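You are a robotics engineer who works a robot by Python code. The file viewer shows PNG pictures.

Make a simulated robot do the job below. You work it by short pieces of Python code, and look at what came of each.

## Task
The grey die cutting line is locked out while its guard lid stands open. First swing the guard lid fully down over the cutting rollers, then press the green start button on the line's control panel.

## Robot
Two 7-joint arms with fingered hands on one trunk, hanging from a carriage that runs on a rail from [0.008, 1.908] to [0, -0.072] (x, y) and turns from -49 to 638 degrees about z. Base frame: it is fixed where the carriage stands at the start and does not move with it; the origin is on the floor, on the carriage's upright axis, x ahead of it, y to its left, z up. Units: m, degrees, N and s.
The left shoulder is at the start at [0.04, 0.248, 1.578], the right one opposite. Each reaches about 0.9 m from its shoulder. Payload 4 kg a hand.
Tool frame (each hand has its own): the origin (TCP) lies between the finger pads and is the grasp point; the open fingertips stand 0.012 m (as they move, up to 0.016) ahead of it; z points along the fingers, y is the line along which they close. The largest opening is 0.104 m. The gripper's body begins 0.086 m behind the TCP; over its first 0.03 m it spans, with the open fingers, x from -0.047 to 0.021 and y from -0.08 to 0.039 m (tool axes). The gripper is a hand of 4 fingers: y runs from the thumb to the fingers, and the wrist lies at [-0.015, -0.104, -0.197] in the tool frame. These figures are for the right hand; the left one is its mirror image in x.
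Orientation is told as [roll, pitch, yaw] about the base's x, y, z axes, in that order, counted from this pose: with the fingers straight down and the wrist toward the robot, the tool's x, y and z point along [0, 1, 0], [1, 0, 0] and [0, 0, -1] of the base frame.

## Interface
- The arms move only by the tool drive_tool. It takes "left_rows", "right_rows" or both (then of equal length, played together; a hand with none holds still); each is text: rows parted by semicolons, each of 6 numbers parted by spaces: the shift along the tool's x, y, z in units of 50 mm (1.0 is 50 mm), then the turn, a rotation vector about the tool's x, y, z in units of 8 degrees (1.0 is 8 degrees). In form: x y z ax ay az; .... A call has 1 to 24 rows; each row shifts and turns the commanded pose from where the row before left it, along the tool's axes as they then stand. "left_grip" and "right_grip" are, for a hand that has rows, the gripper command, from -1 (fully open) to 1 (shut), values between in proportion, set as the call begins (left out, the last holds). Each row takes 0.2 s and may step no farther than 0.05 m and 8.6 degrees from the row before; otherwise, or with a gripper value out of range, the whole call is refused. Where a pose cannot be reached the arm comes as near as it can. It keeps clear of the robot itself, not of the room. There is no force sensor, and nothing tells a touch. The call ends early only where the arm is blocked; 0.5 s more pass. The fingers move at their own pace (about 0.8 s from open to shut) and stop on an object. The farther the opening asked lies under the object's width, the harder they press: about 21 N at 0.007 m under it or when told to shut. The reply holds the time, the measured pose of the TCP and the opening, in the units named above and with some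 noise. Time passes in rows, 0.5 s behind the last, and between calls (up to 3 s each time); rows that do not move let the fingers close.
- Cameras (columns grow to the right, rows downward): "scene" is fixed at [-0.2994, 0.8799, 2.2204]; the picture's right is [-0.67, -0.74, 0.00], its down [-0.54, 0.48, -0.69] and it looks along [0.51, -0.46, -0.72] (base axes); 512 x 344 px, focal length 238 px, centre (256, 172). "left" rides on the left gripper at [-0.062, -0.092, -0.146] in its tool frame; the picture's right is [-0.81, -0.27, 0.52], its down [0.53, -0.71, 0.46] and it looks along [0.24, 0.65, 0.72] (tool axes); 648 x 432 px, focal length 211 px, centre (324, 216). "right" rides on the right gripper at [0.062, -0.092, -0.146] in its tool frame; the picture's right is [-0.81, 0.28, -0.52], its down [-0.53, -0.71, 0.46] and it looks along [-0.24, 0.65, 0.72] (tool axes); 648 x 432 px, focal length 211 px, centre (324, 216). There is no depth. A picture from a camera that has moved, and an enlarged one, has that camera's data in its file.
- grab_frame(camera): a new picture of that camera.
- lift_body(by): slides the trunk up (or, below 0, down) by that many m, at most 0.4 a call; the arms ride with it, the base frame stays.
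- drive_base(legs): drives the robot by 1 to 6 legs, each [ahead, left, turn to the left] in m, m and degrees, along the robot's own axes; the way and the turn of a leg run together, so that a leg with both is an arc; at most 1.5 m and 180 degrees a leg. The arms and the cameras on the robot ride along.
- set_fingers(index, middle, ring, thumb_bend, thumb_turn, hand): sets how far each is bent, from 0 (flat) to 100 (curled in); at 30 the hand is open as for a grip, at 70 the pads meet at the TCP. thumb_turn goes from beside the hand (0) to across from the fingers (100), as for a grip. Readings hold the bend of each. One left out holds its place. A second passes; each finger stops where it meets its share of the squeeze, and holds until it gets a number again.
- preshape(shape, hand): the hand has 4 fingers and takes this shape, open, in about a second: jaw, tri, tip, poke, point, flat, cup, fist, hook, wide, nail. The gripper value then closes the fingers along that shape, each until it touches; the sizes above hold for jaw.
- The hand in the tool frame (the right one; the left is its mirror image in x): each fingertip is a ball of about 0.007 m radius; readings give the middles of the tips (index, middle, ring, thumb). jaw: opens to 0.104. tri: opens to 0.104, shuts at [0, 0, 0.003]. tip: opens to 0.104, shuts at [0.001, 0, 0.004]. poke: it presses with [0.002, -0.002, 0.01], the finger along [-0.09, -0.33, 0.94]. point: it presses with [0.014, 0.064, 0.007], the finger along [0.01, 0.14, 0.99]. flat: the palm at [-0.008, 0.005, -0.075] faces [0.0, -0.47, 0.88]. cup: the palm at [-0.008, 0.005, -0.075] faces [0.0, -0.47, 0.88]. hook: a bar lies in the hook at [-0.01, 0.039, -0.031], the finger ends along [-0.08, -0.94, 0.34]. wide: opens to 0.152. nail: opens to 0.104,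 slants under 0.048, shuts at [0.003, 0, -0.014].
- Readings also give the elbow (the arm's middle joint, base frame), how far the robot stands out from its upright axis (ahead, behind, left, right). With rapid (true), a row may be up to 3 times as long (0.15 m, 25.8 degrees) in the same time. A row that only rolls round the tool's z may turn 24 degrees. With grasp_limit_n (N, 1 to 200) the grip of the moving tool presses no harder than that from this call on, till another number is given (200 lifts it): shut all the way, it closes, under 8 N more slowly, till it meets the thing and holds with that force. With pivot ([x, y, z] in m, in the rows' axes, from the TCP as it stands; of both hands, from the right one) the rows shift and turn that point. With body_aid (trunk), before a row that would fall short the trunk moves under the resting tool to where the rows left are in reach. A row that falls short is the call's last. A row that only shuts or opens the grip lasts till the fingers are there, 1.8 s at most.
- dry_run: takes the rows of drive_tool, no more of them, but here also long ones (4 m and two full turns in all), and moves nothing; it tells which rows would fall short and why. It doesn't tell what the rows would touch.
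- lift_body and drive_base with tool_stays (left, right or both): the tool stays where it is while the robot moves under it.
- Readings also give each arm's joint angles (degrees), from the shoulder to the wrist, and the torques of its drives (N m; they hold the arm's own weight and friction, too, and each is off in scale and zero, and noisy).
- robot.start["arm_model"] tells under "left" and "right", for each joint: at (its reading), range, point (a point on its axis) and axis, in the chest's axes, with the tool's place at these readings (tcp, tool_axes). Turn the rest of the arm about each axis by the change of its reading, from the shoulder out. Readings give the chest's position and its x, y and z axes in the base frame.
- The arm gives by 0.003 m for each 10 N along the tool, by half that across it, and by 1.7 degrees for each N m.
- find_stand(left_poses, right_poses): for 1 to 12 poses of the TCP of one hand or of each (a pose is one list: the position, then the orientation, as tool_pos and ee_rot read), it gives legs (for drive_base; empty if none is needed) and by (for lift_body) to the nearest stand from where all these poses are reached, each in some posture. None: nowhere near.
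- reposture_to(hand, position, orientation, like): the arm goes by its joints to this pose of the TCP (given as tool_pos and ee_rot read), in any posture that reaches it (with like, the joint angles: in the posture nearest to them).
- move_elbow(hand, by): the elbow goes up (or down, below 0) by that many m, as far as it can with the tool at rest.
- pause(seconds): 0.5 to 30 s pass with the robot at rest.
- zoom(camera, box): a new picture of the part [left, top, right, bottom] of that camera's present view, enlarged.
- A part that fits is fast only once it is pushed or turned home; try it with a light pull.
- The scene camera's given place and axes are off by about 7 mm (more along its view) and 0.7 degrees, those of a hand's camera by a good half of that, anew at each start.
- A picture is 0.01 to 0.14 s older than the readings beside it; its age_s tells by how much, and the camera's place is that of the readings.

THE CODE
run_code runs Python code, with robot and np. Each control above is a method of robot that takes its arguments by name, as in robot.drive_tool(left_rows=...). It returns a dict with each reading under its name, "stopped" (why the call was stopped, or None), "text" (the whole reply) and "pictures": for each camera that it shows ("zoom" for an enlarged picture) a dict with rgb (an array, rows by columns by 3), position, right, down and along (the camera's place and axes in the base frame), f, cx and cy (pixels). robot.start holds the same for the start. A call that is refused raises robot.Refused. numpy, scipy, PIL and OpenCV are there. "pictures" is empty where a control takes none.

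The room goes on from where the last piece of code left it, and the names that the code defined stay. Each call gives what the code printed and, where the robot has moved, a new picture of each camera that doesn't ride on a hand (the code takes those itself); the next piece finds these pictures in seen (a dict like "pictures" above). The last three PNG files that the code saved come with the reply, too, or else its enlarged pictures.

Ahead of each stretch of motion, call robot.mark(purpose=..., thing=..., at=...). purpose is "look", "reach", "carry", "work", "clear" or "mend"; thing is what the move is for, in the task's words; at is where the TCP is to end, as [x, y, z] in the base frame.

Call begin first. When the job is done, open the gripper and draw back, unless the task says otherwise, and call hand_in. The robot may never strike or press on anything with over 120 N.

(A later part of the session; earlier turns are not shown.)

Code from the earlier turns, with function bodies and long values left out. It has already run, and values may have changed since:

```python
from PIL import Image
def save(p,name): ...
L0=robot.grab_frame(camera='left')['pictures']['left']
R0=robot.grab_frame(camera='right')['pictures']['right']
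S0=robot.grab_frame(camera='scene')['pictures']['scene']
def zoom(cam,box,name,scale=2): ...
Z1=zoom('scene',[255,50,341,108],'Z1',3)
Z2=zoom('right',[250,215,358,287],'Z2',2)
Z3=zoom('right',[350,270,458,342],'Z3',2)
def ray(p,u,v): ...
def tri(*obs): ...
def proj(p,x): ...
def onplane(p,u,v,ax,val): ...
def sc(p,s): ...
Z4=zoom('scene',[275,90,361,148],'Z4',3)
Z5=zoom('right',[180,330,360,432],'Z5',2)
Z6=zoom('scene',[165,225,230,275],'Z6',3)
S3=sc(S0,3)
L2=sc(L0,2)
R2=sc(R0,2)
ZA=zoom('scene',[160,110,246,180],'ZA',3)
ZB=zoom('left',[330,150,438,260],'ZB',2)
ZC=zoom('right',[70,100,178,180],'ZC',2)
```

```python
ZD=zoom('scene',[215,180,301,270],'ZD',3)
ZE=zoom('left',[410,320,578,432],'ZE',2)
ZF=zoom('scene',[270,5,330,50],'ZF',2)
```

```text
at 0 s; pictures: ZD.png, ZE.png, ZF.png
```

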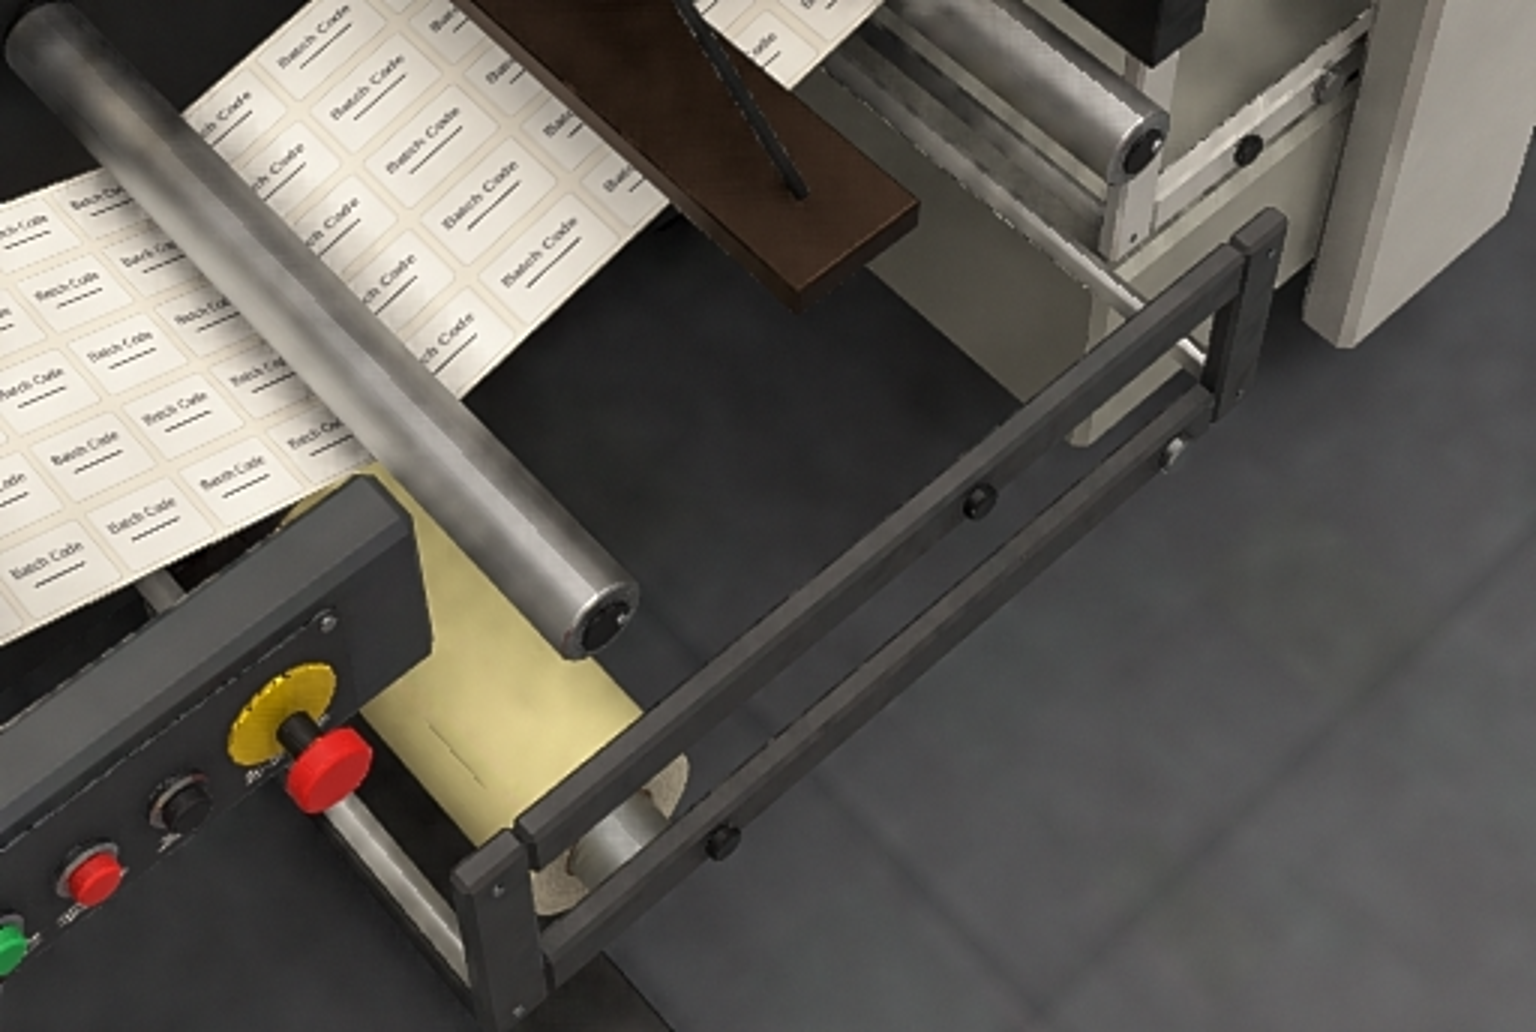

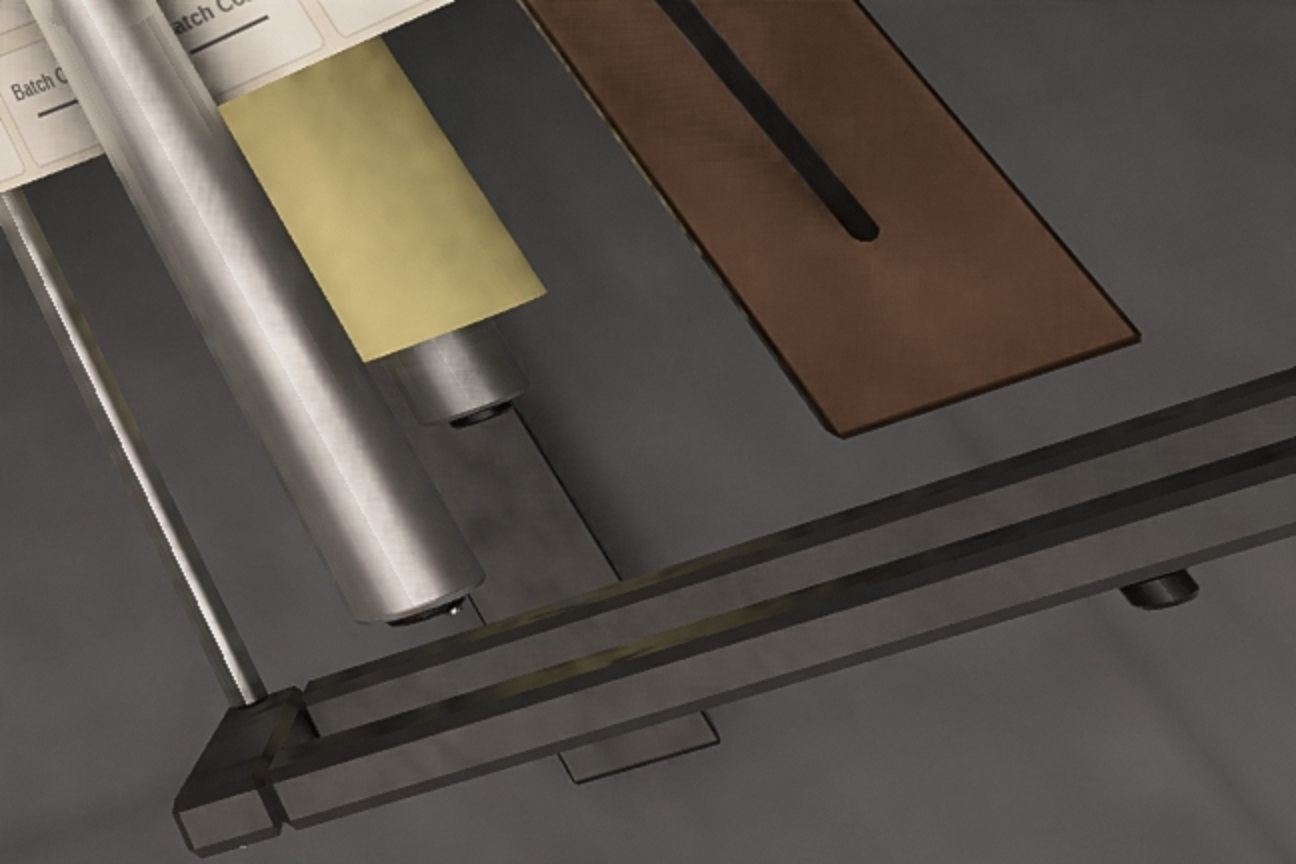

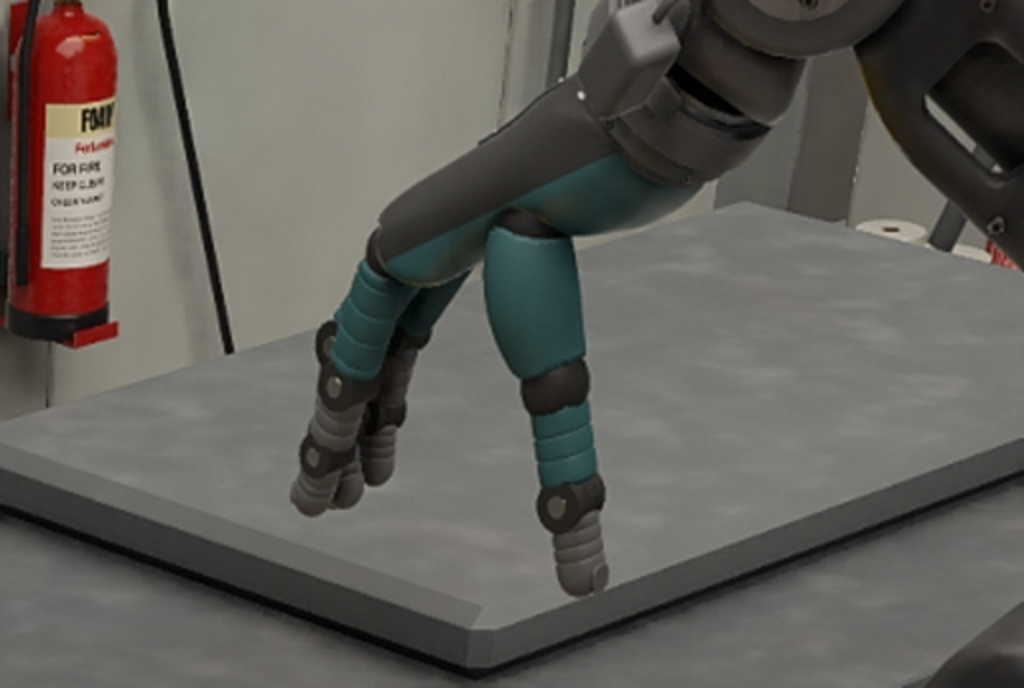

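```python
from scipy.spatial.transform import Rotation as Rot
from scipy.optimize import least_squares
R_ref=np.array([[0,1,0],[1,0,0],[0,0,-1.]]).T
def Rtool(rpy): return Rot.from_euler('xyz',rpy,degrees=True).as_matrix()@R_ref
def rpy_of(R): return Rot.from_matrix(R@R_ref.T).as_euler('xyz',degrees=True)
st=robot.start
def tips(r,h): return np.array(r[h+'_tool_pos'])+np.array(r[h+'_fingertips'])@Rtool(r[h+'_ee_rot']).T
def camR(p):
    M=np.array([p['right'],p['down'],p['along']]).T
    U,_,Vt=np.linalg.svd(M);return U@Vt
def corr(p,c):
    M=camR(p);q=dict(p);q['position']=np.array(p['position'])+M@c[:3]
    M2=M@Rot.from_rotvec(c[3:]).as_matrix();q['right'],q['down'],q['along']=M2.T
    return q
OBS={
'LB':[('s',Z1,406,423),('r',Z2,512,340)],
'LF':[('s',Z1,440,472),('r',Z2,449,450)],
'RB':[('s',Z1,1130,120),('r',Z3,964,650)],
'RF':[('s',Z1,1163,160),('r',Z3,921,748)],
'deckFR':[('s',Z4,1052,467),('r',Z5,1094,715)],
'gapR':[('s',Z4,1022,545),('r',Z5,988,738)],
'gapL':[('s',Z4,472,893),('r',Z5,191,445)],
'knob':[('s',Z4,799,738),('r',Z5,634,645)],
'gauge':[('s',ZA,786,243),('l',ZB,628,277),('r',ZC,783,498)],
'tube':[('s',ZA,557,223),('l',ZB,390,275),('r',ZC,646,169)],
'lab1':[('s',ZA,329,859),('l',ZB,322,720),('r',ZC,260,466)],
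'lab2':[('s',ZA,568,731),('l',ZB,516,603),('r',ZC,650,687)],
'lab3':[('s',ZA,368,967),('l',ZB,379,766),('r',ZC,317,609)],
'lab4':[('s',ZA,598,840),('l',ZB,564,656)],
'rod':[('s',ZA,793,506),('l',ZB,704,422)],
'br1':[('s',ZD,799,290),('l',ZE,842,436)],
'br2':[('s',ZD,918,202),('l',ZE,1139,338)],
'rodend':[('s',ZD,799,192),('l',ZE,866,231)],
'screw':[('s',ZD,623,619),('l',ZE,455,609)],
'knob2':[('s',ZD,981,503),('l',ZE,1166,598)],
}
tr=tips(st,'right')
KNOWN=[('s',ZF,312,497,tr[0]),('s',ZF,377,467,tr[2]),('s',ZF,581,574,tr[3])]
for k in KNOWN: print(proj(k[1],k[4]),k[2:4])
def ba(OBS,KNOWN,extra=None):
    names=list(OBS);X0=np.array([tri(*[o[1:] for o in OBS[n]])[0] for n in names])
    ci={'s':0,'l':1,'r':2}
    sig=np.array([[.004,.004,.007]+[np.radians(.45)]*3,[.0025,.0025,.004]+[np.radians(.25)]*3,[.0025,.0025,.004]+[np.radians(.25)]*3])
    def res(x):
        C=x[:18].reshape(3,6);X=x[18:].reshape(-1,3);r=list((C/sig).ravel())
        for n,P in zip(names,X):
            for c,p,u,v in OBS[n]:
                r+=list((proj(corr(p,C[ci[c]]),P)-[u,v])/p['f']/0.0008)
        for c,p,u,v,P in KNOWN:
            r+=list((proj(corr(p,C[ci[c]]),P)-[u,v])/p['f']/0.002)
        if extra: r+=list(extra(dict(zip(names,X))))
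        return np.array(r)
    s=least_squares(res,np.r_[np.zeros(18),X0.ravel()],x_scale=0.01)
    C=s.x[:18].reshape(3,6);print('cost',s.cost,len(s.fun)-len(s.x))
    print(C[:,:3],np.degrees(C[:,3:]))
    return dict(zip('slr',C)),dict(zip(names,s.x[18:].reshape(-1,3)))
def ex(X):
    return [(X['LB'][2]-X['RB'][2])/.001,(X['LF'][2]-X['RF'][2])/.001,(X['gapR'][2]-X['gapL'][2])/.001,(X['br1'][2]-X['br2'][2])/.003,(X['lab1'][2]-X['lab2'][2])/.001]
C,X=ba(OBS,KNOWN,ex)
for n in X: print(n,X[n])
```

```text
[336.2572 470.79  ] (312, 497)
[403.9227 440.6614] (377, 467)
[607.3162 549.187 ] (581, 574)
cost 7.541355291397922 41
[[ 0.0007 -0.0016 -0.0034]
 [ 0.0011  0.0017  0.0021]
 [-0.0014  0.0003  0.0033]] [[ 0.22    0.2451  0.1308]
 [-0.0817  0.0109 -0.0015]
 [ 0.0129  0.0783  0.0808]]
LB [ 0.7154 -0.2262  1.5642]
LF [ 0.6973 -0.2268  1.5527]
RB [ 0.7167 -0.6441  1.5641]
RF [ 0.6976 -0.6438  1.5529]
deckFR [ 0.4872 -0.6682  1.1688]
gapR [ 0.4673 -0.6213  1.1611]
gapL [ 0.4671 -0.2515  1.1616]
knob [ 0.456  -0.4558  1.1437]
gauge [0.8855 0.2625 1.3035]
tube [0.9399 0.341  1.324 ]
lab1 [0.9509 0.5236 1.0429]
lab2 [0.9508 0.3943 1.0431]
lab3 [0.9502 0.5235 0.9684]
lab4 [0.9502 0.3938 0.9686]
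rod [0.9311 0.2613 1.1247]
br1 [0.3572 0.2419 0.9538]
br2 [0.3566 0.1468 0.9534]
rodend [0.4045 0.1946 0.9589]
screw [0.3307 0.4012 0.8095]
knob2 [0.2669 0.1665 0.7548]
at 0 s; pictures: none, as the robot has not moved
```

```python
cS=lambda p:corr(p,C['s']);cL=lambda p:corr(p,C['l']);cR=lambda p:corr(p,C['r'])
for y in (-0.224,-0.227,-0.230):
    print(y,'rail bottom back',onplane(cR(Z2),298,237,1,y),'front',onplane(cR(Z2),261,293,1,y))
print('deck back-left',onplane(cR(Z2),250,178,2,1.17),'deck front-left',onplane(cR(Z5),113,345,2,1.17))
for y in (-0.62,-0.625,-0.64):
    print(y,'right rail bottom',onplane(cS(Z1),635,782,1,y),onplane(cS(Z1),660,809,1,y),onplane(cS(Z1),676,803,1,y))
print('left rail points',[onplane(cS(Z1),u,v,1,-0.226) for u,v in ((383,462),(417,510),(213,750),(256,776))])
print('deck back edge',onplane(cS(Z1),455,880,2,1.17),onplane(cS(Z1),635,790,2,1.17))
print('deck right edge',onplane(cS(Z1),680,806,2,1.17),onplane(cS(Z1),930,930,2,1.17))
# handle
print('feet',onplane(cS(Z1),703,328,2,1.5585),onplane(cS(Z1),910,240,2,1.5585))
print('bend',tri((cS(Z1),950,168),(cR(Z3),540,465)))
# yellow roll
ZG=zoom('scene',[235,70,321,140],'ZG',3)
print('top edge of machine',onplane(cS(Z1),0,520,0,0.95),onplane(cS(Z1),1270,8,0,0.95))
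print('panel support',onplane(cS(S3),375,543,0,0.95),onplane(cS(S3),393,532,0,0.95))
print(tri((cS(S3),375,543),(cL(L2),565,601)))
```

```text
-0.224 rail bottom back [ 0.9073 -0.224   1.2306] front [ 0.8917 -0.224   1.2158]
-0.227 rail bottom back [ 0.9225 -0.227   1.2048] front [ 0.9063 -0.227   1.1895]
-0.23 rail bottom back [ 0.9376 -0.23    1.179 ] front [ 0.9209 -0.23    1.1631]
deck back-left [ 0.9533 -0.2069  1.17  ] deck front-left [ 0.4861 -0.2067  1.17  ]
-0.62 right rail bottom [ 0.9108 -0.62    1.2084] [ 0.8936 -0.62    1.2012] [ 0.8843 -0.62    1.208 ]
-0.625 right rail bottom [ 0.9149 -0.625   1.205 ] [ 0.8975 -0.625   1.1978] [ 0.8882 -0.625   1.2046]
-0.64 right rail bottom [ 0.927  -0.64    1.1949] [ 0.9095 -0.64    1.1875] [ 0.9001 -0.64    1.1945]
left rail points [array([ 0.7249, -0.226 ,  1.547 ]), array([ 0.7067, -0.226 ,  1.5355]), array([ 0.8062, -0.226 ,  1.4041]), array([ 0.7818, -0.226 ,  1.4026])]
deck back edge [ 0.9503 -0.5397  1.17  ] [ 0.9512 -0.6707  1.17  ]
deck right edge [ 0.9253 -0.6754  1.17  ] [ 0.7654 -0.675   1.17  ]
feet [ 0.7069 -0.3769  1.5585] [ 0.7072 -0.4974  1.5585]
bend (array([ 0.6881, -0.4909,  1.5927]), [0.0008, 0.0008])
top edge of machine [ 0.95   -0.2422  1.4427] [ 0.95   -1.1001  1.4403]
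panel support [0.95   0.824  1.1361] [0.95   0.785  1.1407]
(array([0.7987, 0.8091, 1.2159]), [0.0441, 0.0441])
at 0 s; pictures: ZG.png
```

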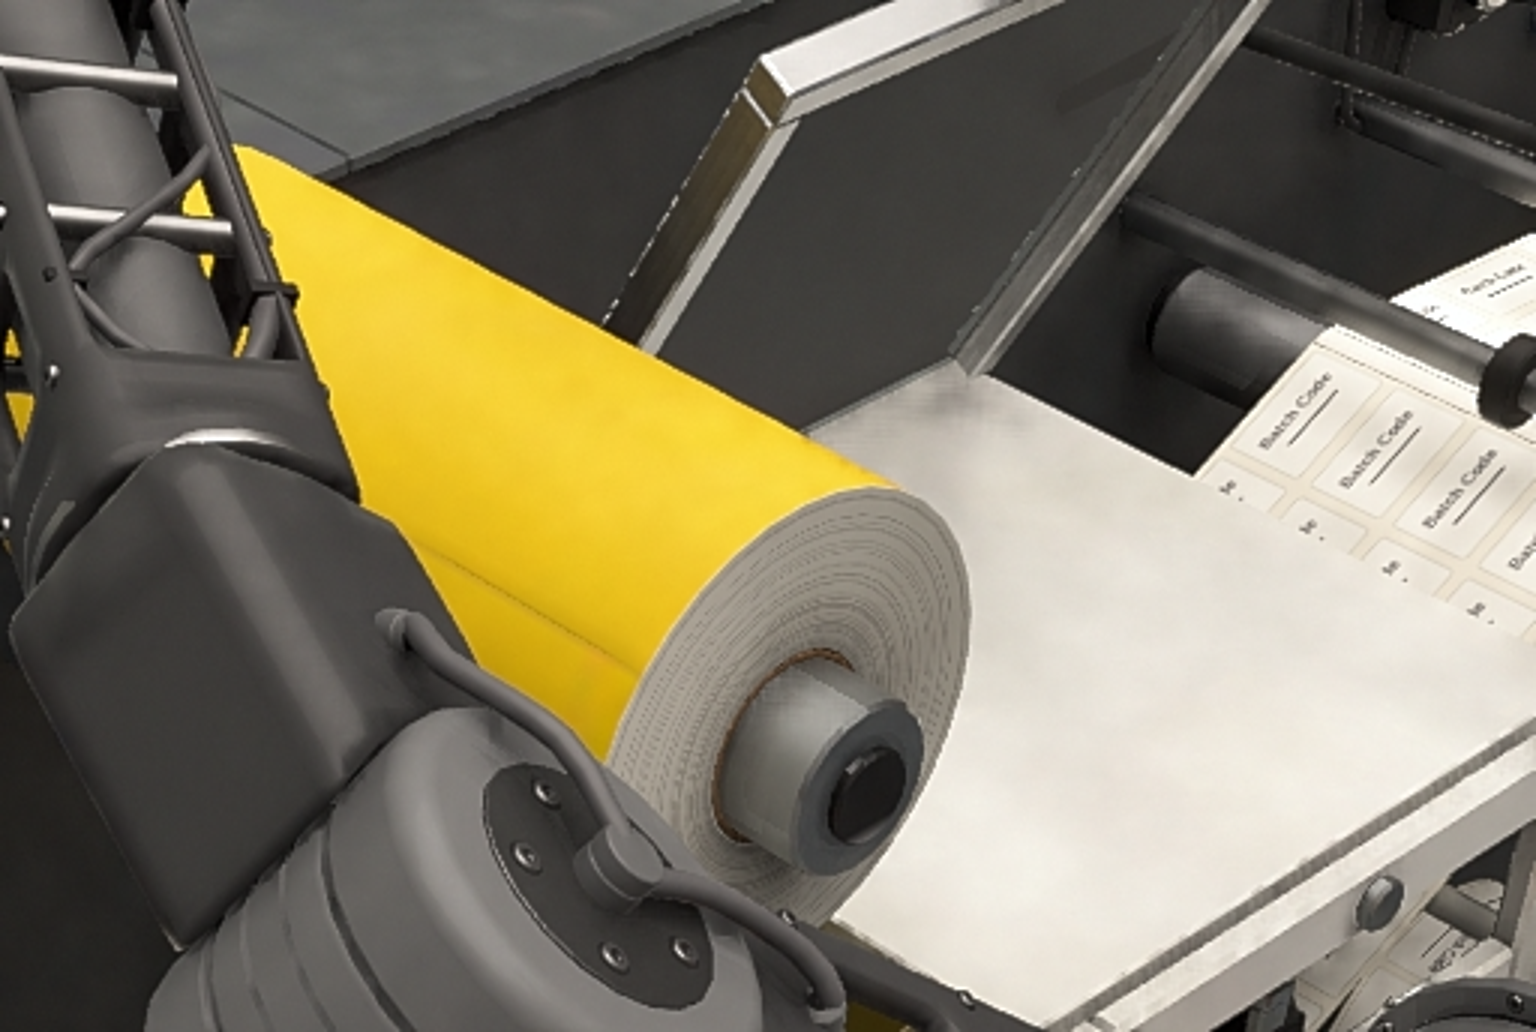

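```python
lines=[(cS(ZG),600,325),(cR(R2),370,560),(cR(R2),180,392),(cL(L2),1050,420),(cL(L2),1150,92)]
def rr(x):
    out=[]
    for p,u,v in lines:
        o,d=ray(p,u,v);d2=d[1:]/np.linalg.norm(d[1:]);w=x[:2]-o[1:]
        out.append(abs(d2[0]*w[1]-d2[1]*w[0])-x[2])
    return out
s=least_squares(rr,[0.03,1.45,0.1]);print('roll y,z,r',s.x,s.fun)
print('shaft end',onplane(cS(ZG),868,797,1,s.x[0]),'roll face',onplane(cS(ZG),790,745,1,s.x[0]))
print('support end',onplane(cS(Z6),460,505,2,1.138),onplane(cS(Z6),310,610,2,1.138))
for x in (0.3,0.33,0.36,0.39,0.42): print(onplane(cS(Z6),642,790,0,x))
print(tri((cS(S3),522,752),(cL(L2),600,860)))

def pose(r,h): return np.array(r[h+'_tool_pos']),Rtool(r[h+'_ee_rot'])
def rows_from(p0,R0_,path):
    out=[];p,R=p0,R0_
    for q,Q in path:
        d=R.T@(q-p)/0.05;w=np.degrees(Rot.from_matrix(R.T@Q).as_rotvec())/8
        out.append(' '.join('%.4f'%v for v in np.r_[d,w]));p,R=q,Q
    return '; '.join(out)
H=np.array([0.913,1.197]);hb=np.array([0.688,1.593]);rad=np.linalg.norm(hb-H);a0=np.degrees(np.arctan2(hb[1]-H[1],H[0]-hb[0]));print(rad,a0)
def arc(a,rel=20,y=-0.427): 
    return np.array([H[0]-rad*np.cos(np.radians(a)),y,H[1]+rad*np.sin(np.radians(a))]),Rtool([0,-(90-a)+rel,0])
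p0,R0_=pose(st,'right')
g,G=arc(a0)
path=[(g-G[:,2]*0.07,G),(g,G)]+[arc(a) for a in np.linspace(a0,0,9)[1:]]
r=robot.dry_run(right_rows=rows_from(p0,R0_,path));print(r)
```

```text
roll y,z,r [0.0152 1.4526 0.1039] [ 0.0007 -0.0002 -0.0003  0.0002 -0.0004]
shaft end [0.4141 0.0152 1.4512] roll face [0.4552 0.0152 1.4538]
support end [0.3234 0.7897 1.138 ] [0.324  0.8283 1.138 ]
[0.3    0.7839 1.0098]
[0.33   0.7791 0.9492]
[0.36   0.7743 0.8885]
[0.39   0.7695 0.8279]
[0.42   0.7647 0.7673]
(array([0.3935, 0.8368, 1.1034]), [0.0283, 0.0283])
0.45545691343967976 60.39554925399508
{'stopped': None, 'text': 'every row is in reach\nright fingertips at the last pose, as now bent (base frame): [[0.48, -0.42, 1.25], [0.482, -0.437, 1.25], [0.478, -0.454, 1.252], [0.44, -0.426, 1.14]]', 'every row is in reach': '', 'right fingertips at the last pose, as now bent (base frame)': [[0.48, -0.42, 1.25], [0.482, -0.437, 1.25], [0.478, -0.454, 1.252], [0.44, -0.426, 1.14]], 'pictures': {}}
at 0 s; pictures: scene
```

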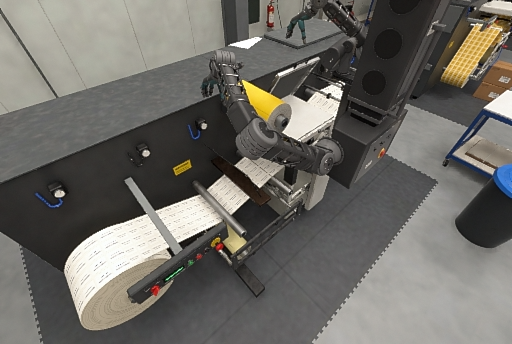

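```python
from scipy.spatial.transform import Slerp
def ease(n):
    t=np.arange(1,n+1)/n;return 0.5*t+0.5*(0.5-0.5*np.cos(np.pi*t))
def bez(P,t):
    P=[np.array(p,float) for p in P]
    while len(P)>1: P=[(1-t)*a+t*b for a,b in zip(P,P[1:])]
    return P[0]
def curve(P,Ra,Rb,n):
    ts=np.linspace(0,1,200);pts=np.array([bez(P,t) for t in ts]);s=np.r_[0,np.cumsum(np.linalg.norm(np.diff(pts,axis=0),axis=1))]
    sl=Slerp([0,1],Rot.from_matrix([Ra,Rb]))
    return [(bez(P,np.interp(e*s[-1],s,ts)),sl(min(e,1)).as_matrix()) for e in ease(n)]
cmd={'right':pose(st,'right'),'left':pose(st,'left')}
def show(r,h):
    print('stopped',r['stopped'],'clock',r['clock'])
    for k in ('tool_pos','ee_rot','finger_gap','bend','fingertips','joint angles','joint torques','elbow'): print(' ',k,r[h+'_'+k])
    print('  chest',r['chest position'])
def go(h,path,grip=None,**kw):
    a={h+'_rows':rows_from(*cmd[h],path)}
    if grip is not None: a[h+'_grip']=grip
    r=robot.drive_tool(**a,**kw);cmd[h]=path[-1];show(r,h);return r
g,G=arc(a0,y=-0.43)
pre=g-G[:,2]*0.055
robot.mark(purpose='reach',thing='guard lid handle',at=[float(v) for v in g])
path=curve([cmd['right'][0],pre-G[:,2]*0.09,pre],cmd['right'][1],G,10)
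r=go('right',path,grip=-0.3)
R1=robot.grab_frame(camera='right')['pictures']['right']
Image.fromarray(R1['rgb']).resize((1296,864),Image.LANCZOS).save('R1.png')
print(proj(cR(sc(R1,2)),[0.688,-0.437,1.593]))
```

```text
stopped None clock 2.4
  tool_pos [0.6792, -0.4288, 1.6473]
  ee_rot [0.3, -9.4, -0.1]
  finger_gap 0.0675
  bend [44.0, 44.0, 44.0, 44.0, 99.0]
  fingertips [[0.0058, 0.0412, 0.0041], [-0.0107, 0.0404, 0.0036], [-0.0272, 0.0422, 0.0004], [0.0009, -0.0411, 0.0033]]
  joint angles [117.6, 55.0, -92.3, 68.2, 86.5, -69.5, 14.3]
  joint torques [17.2, -5.25, 8.61, -1.07, -0.11, 0.71, 0.12]
  elbow [0.2265, -0.4985, 1.6739]
  chest [0.0009, -0.0004, 1.5772]
[607.8877 552.6913]
at 2 s; pictures: scene, R1.png
```

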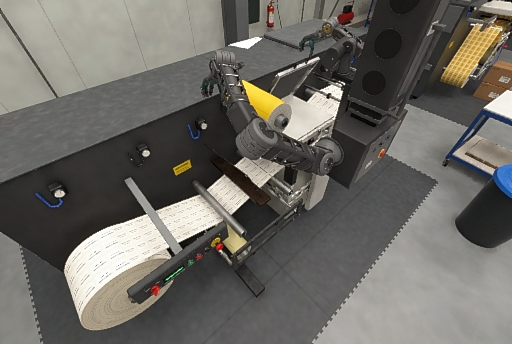

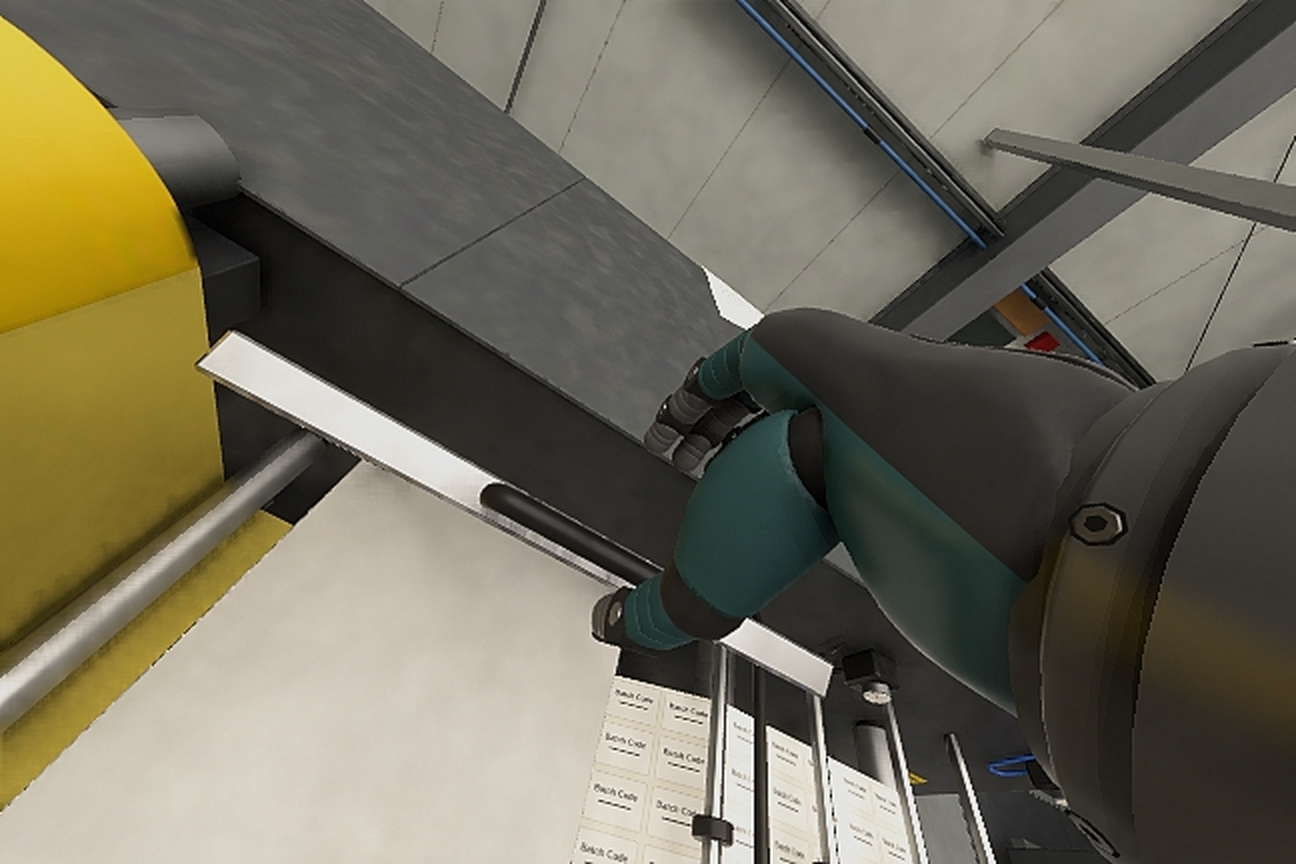

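```python
ZH=zoom('right',[90,150,252,258],'ZH',2)
ZI=zoom('right',[220,220,430,360],'ZI',2)
ZJ=zoom('scene',[265,30,341,90],'ZJ',3)
for n in ('LB','LF'): print(n,proj(cR(ZH),X[n]))
for n in ('RB','RF'): print(n,proj(cR(ZI),X[n]))
print([proj(cR(ZI),[0.688,y,1.593]) for y in (-0.385,-0.41,-0.437)])
print([proj(cS(ZJ),t) for t in tips(r,'right')])
```

```text
LB [210.4143 121.7726]
LF [ 78.6292 263.1301]
RB [1219.4752  694.7372]
RF [1191.1506  792.1193]
[array([243.8161, 197.3028]), array([379.6966, 271.9302]), array([518.0015, 347.8891])]
[array([701.9746, 370.8856]), array([732.4839, 359.9311]), array([759.6008, 338.9128]), array([873.9993, 464.8747])]
at 2 s; pictures: ZH.png, ZI.png, ZJ.png
```

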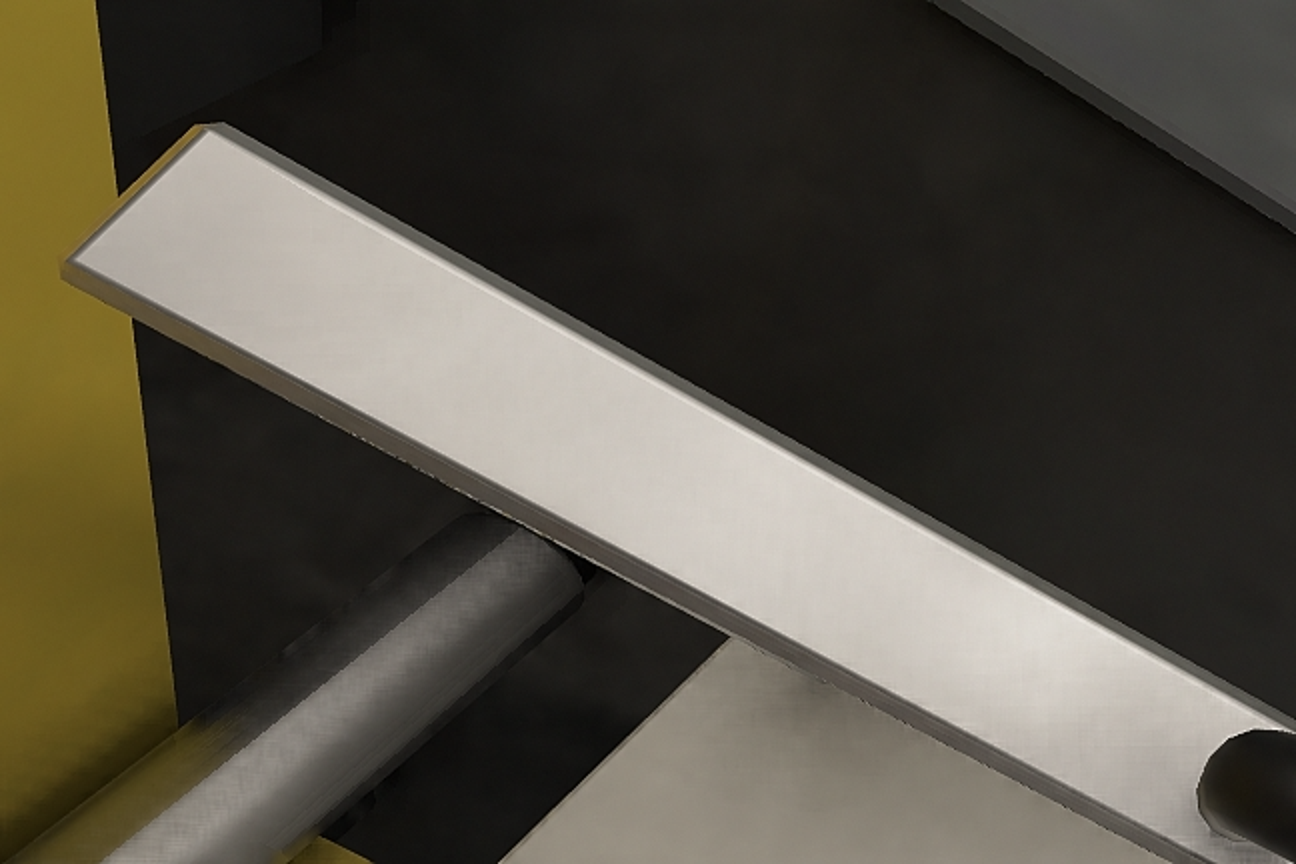

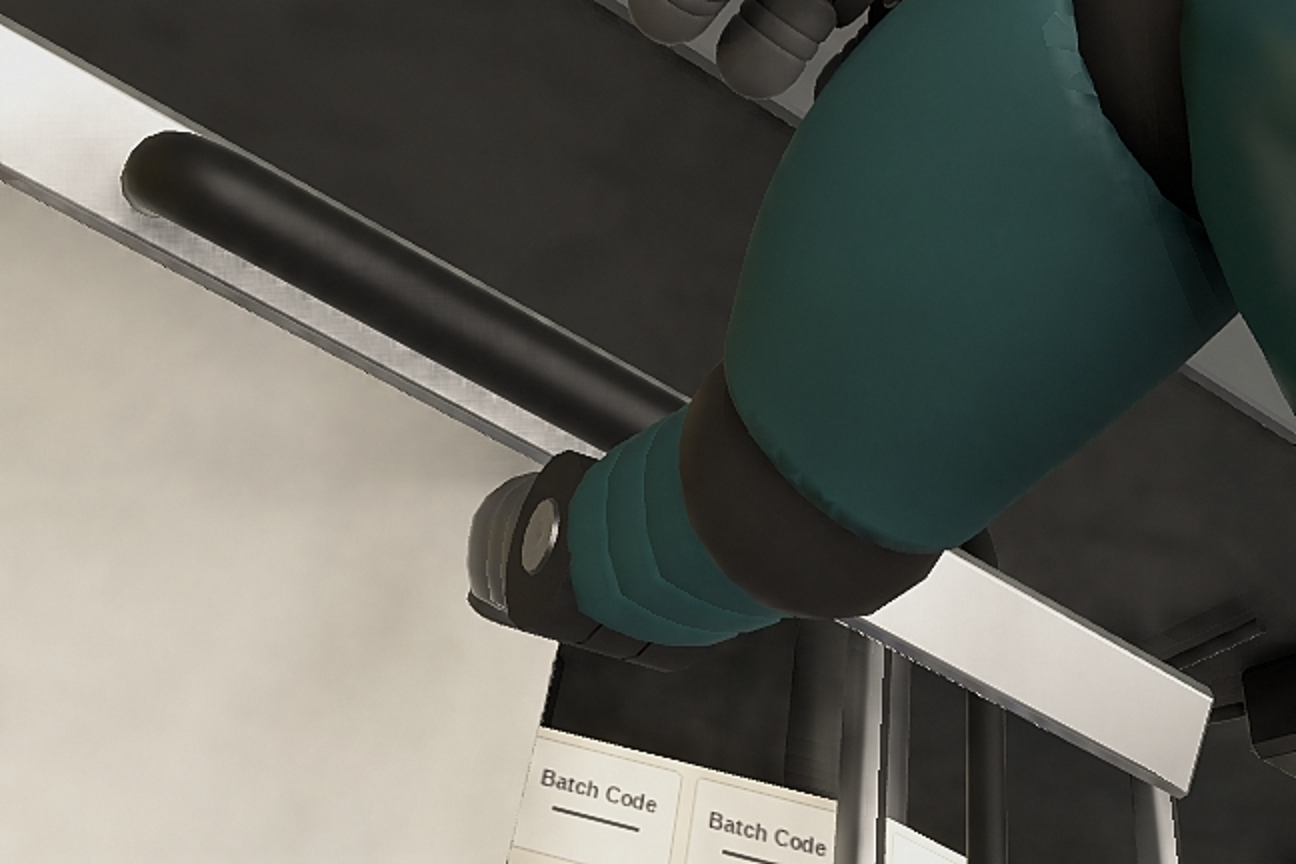

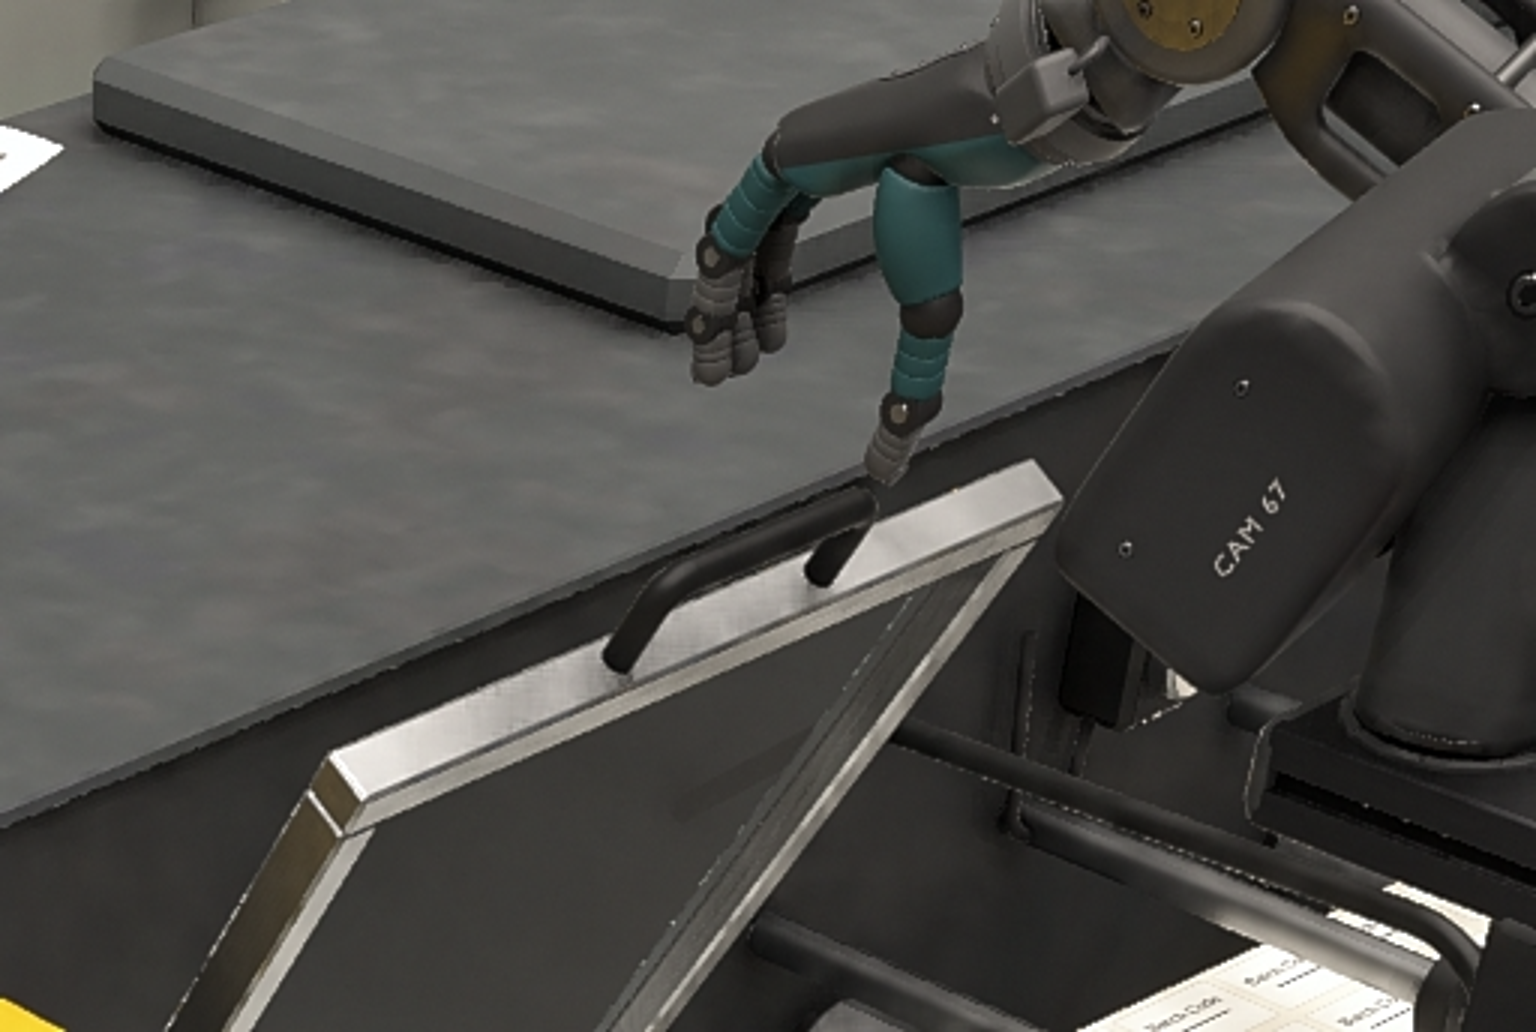

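```python
OBS['LB'].append(('r',ZH,210,127));OBS['LF'].append(('r',ZH,72,265));OBS['RB'].append(('r',ZI,1214,697));OBS['RF'].append(('r',ZI,1186,795))
OBS['deckBR']=[('s',Z1,650,790),]
del OBS['deckBR']
t1=tips(r,'right')
KNOWN+=[('s',ZJ,709,369,t1[0]),('s',ZJ,770,336,t1[2]),('s',ZJ,884,464,t1[3])]
C,X=ba(OBS,KNOWN,ex)
for n in ('LB','LF','RB','RF','deckFR','gapL','gapR'): print(n,X[n])
# bar: intersect the view planes
def plane(p,a,b):
    o,d1=ray(p,*a);_,d2=ray(p,*b);n=np.cross(d1,d2);n/=np.linalg.norm(n);return n,n@o
pl=[plane(cR(ZI),(244,200),(600,398)),plane(cS(ZJ),(690,575),(850,506))]
A=np.array([[n[0],n[2]] for n,c in pl]);b=np.array([c-n[1]*-0.43 for n,c in pl]);hb=np.linalg.solve(A,b);print('bar',hb)
yl=(X['LB'][1]+X['LF'][1])/2
print('rail bottom',onplane(cR(Z2),298,237,1,yl),onplane(cR(Z2),261,293,1,yl))
print('rail line',[onplane(cS(Z1),u,v,1,yl) for u,v in ((383,462),(417,510),(213,750),(256,776))])
g=np.array([hb[0],-0.43,hb[1]])+G[:,2]*0.002
robot.mark(purpose='reach',thing='guard lid handle',at=[float(v) for v in g])
path=curve([cmd['right'][0],g],cmd['right'][1],G,4)
r=go('right',path)
r=go('right',[(g,G)],grip=1)
ZK=zoom('scene',[265,30,341,90],'ZK',2)
ZL=zoom('right',[200,170,440,330],'ZL',2)
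```

```text
cost 9.835892520924531 55
[[ 0.0017 -0.0024 -0.0043]
 [ 0.0005  0.0015  0.0022]
 [-0.0007 -0.0006  0.0051]] [[ 0.1664  0.1418  0.1425]
 [-0.1053 -0.0892  0.0226]
 [ 0.0041 -0.0617  0.1574]]
LB [ 0.7172 -0.2259  1.5629]
LF [ 0.6986 -0.2262  1.5521]
RB [ 0.7175 -0.6422  1.5629]
RF [ 0.698  -0.6413  1.5522]
deckFR [ 0.4883 -0.6661  1.1678]
gapL [ 0.4682 -0.25    1.1607]
gapR [ 0.4684 -0.6192  1.1602]
bar [0.6887 1.5931]
rail bottom [ 0.926  -0.226   1.1994] [ 0.9099 -0.226   1.1837]
rail line [array([ 0.727 , -0.226 ,  1.5457]), array([ 0.7088, -0.226 ,  1.5342]), array([ 0.8088, -0.226 ,  1.4023]), array([ 0.7844, -0.226 ,  1.4009])]
stopped None clock 3.6
  tool_pos [0.6879, -0.4293, 1.5913]
  ee_rot [0.3, -9.3, -0.1]
  finger_gap 0.0675
  bend [44.0, 44.0, 44.0, 44.0, 99.0]
  fingertips [[0.0058, 0.0412, 0.0041], [-0.0107, 0.0404, 0.0036], [-0.0272, 0.0422, 0.0004], [0.0009, -0.0411, 0.0033]]
  joint angles [112.2, 57.8, -93.4, 72.8, 84.4, -63.5, 16.9]
  joint torques [16.4, -4.62, 9.24, -1.2, -0.17, 0.72, 0.1]
  elbow [0.2225, -0.5086, 1.6529]
  chest [0.0003, 0.0001, 1.5817]
stopped None clock 6.5
  tool_pos [0.69, -0.432, 1.5898]
  ee_rot [0.2, -9.3, -0.1]
  finger_gap 0.0055
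  bend [67.0, 68.0, 67.0, 66.0, 100.0]
  fingertips [[0.01, 0.0091, 0.0038], [-0.0109, 0.0104, 0.0035], [-0.0272, 0.0115, 0.0006], [0.0008, -0.0123, 0.0017]]
  joint angles [112.1, 57.8, -93.5, 72.6, 84.4, -63.3, 16.8]
  joint torques [18.79, -5.05, 10.37, -0.62, 0.28, 0.43, 0.2]
  elbow [0.23, -0.5057, 1.656]
  chest [0.0003, 0.0001, 1.5816]
at 6 s; pictures: scene, ZK.png, ZL.png
```

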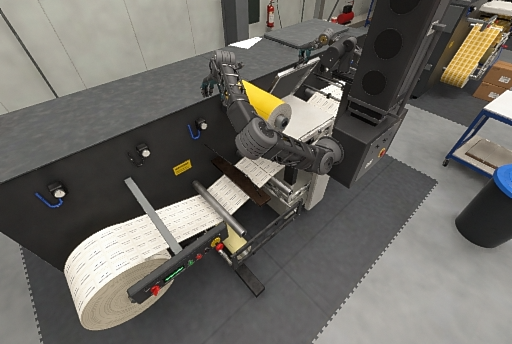

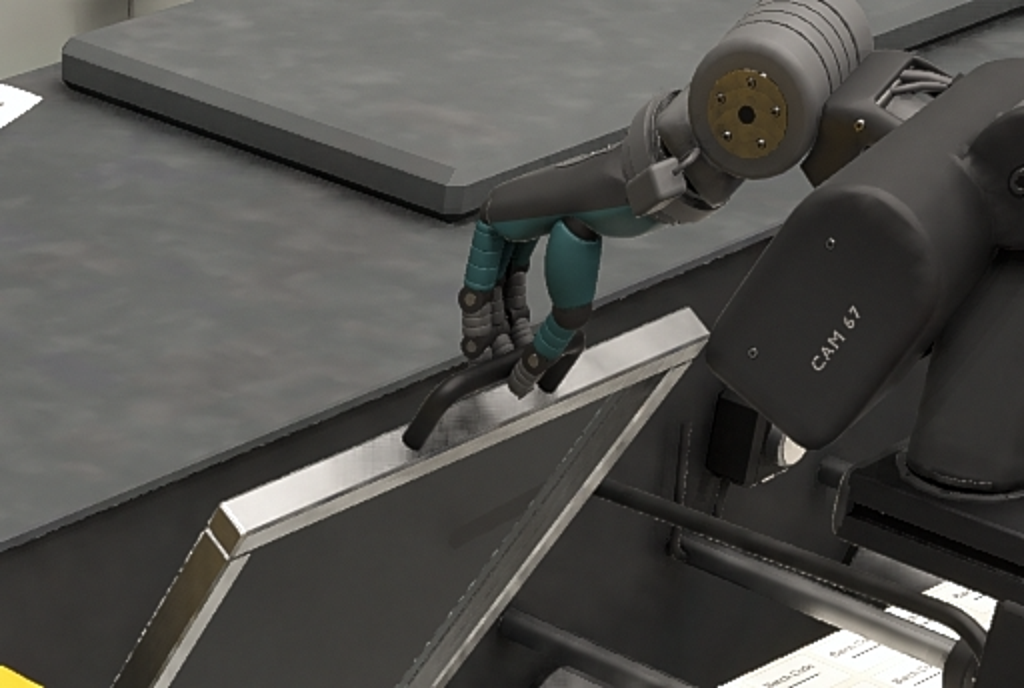

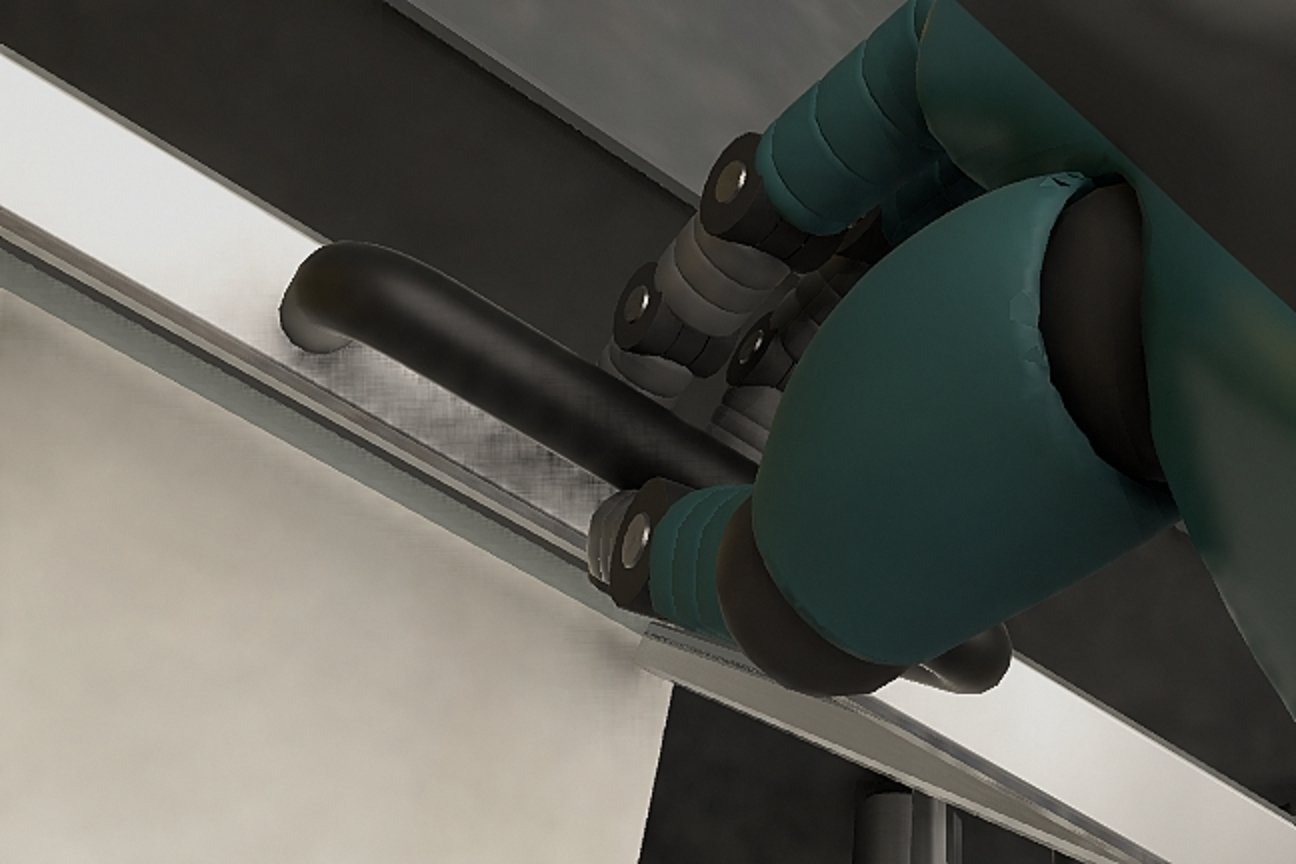

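```python
ZM=zoom('right',[290,265,362,313],'ZM',2)
ZN=zoom('scene',[280,85,310,105],'ZN',2)
ZO=zoom('right',[60,100,260,240],'ZO',2)
```

```text
at 6 s; pictures: ZM.png, ZN.png, ZO.png
```

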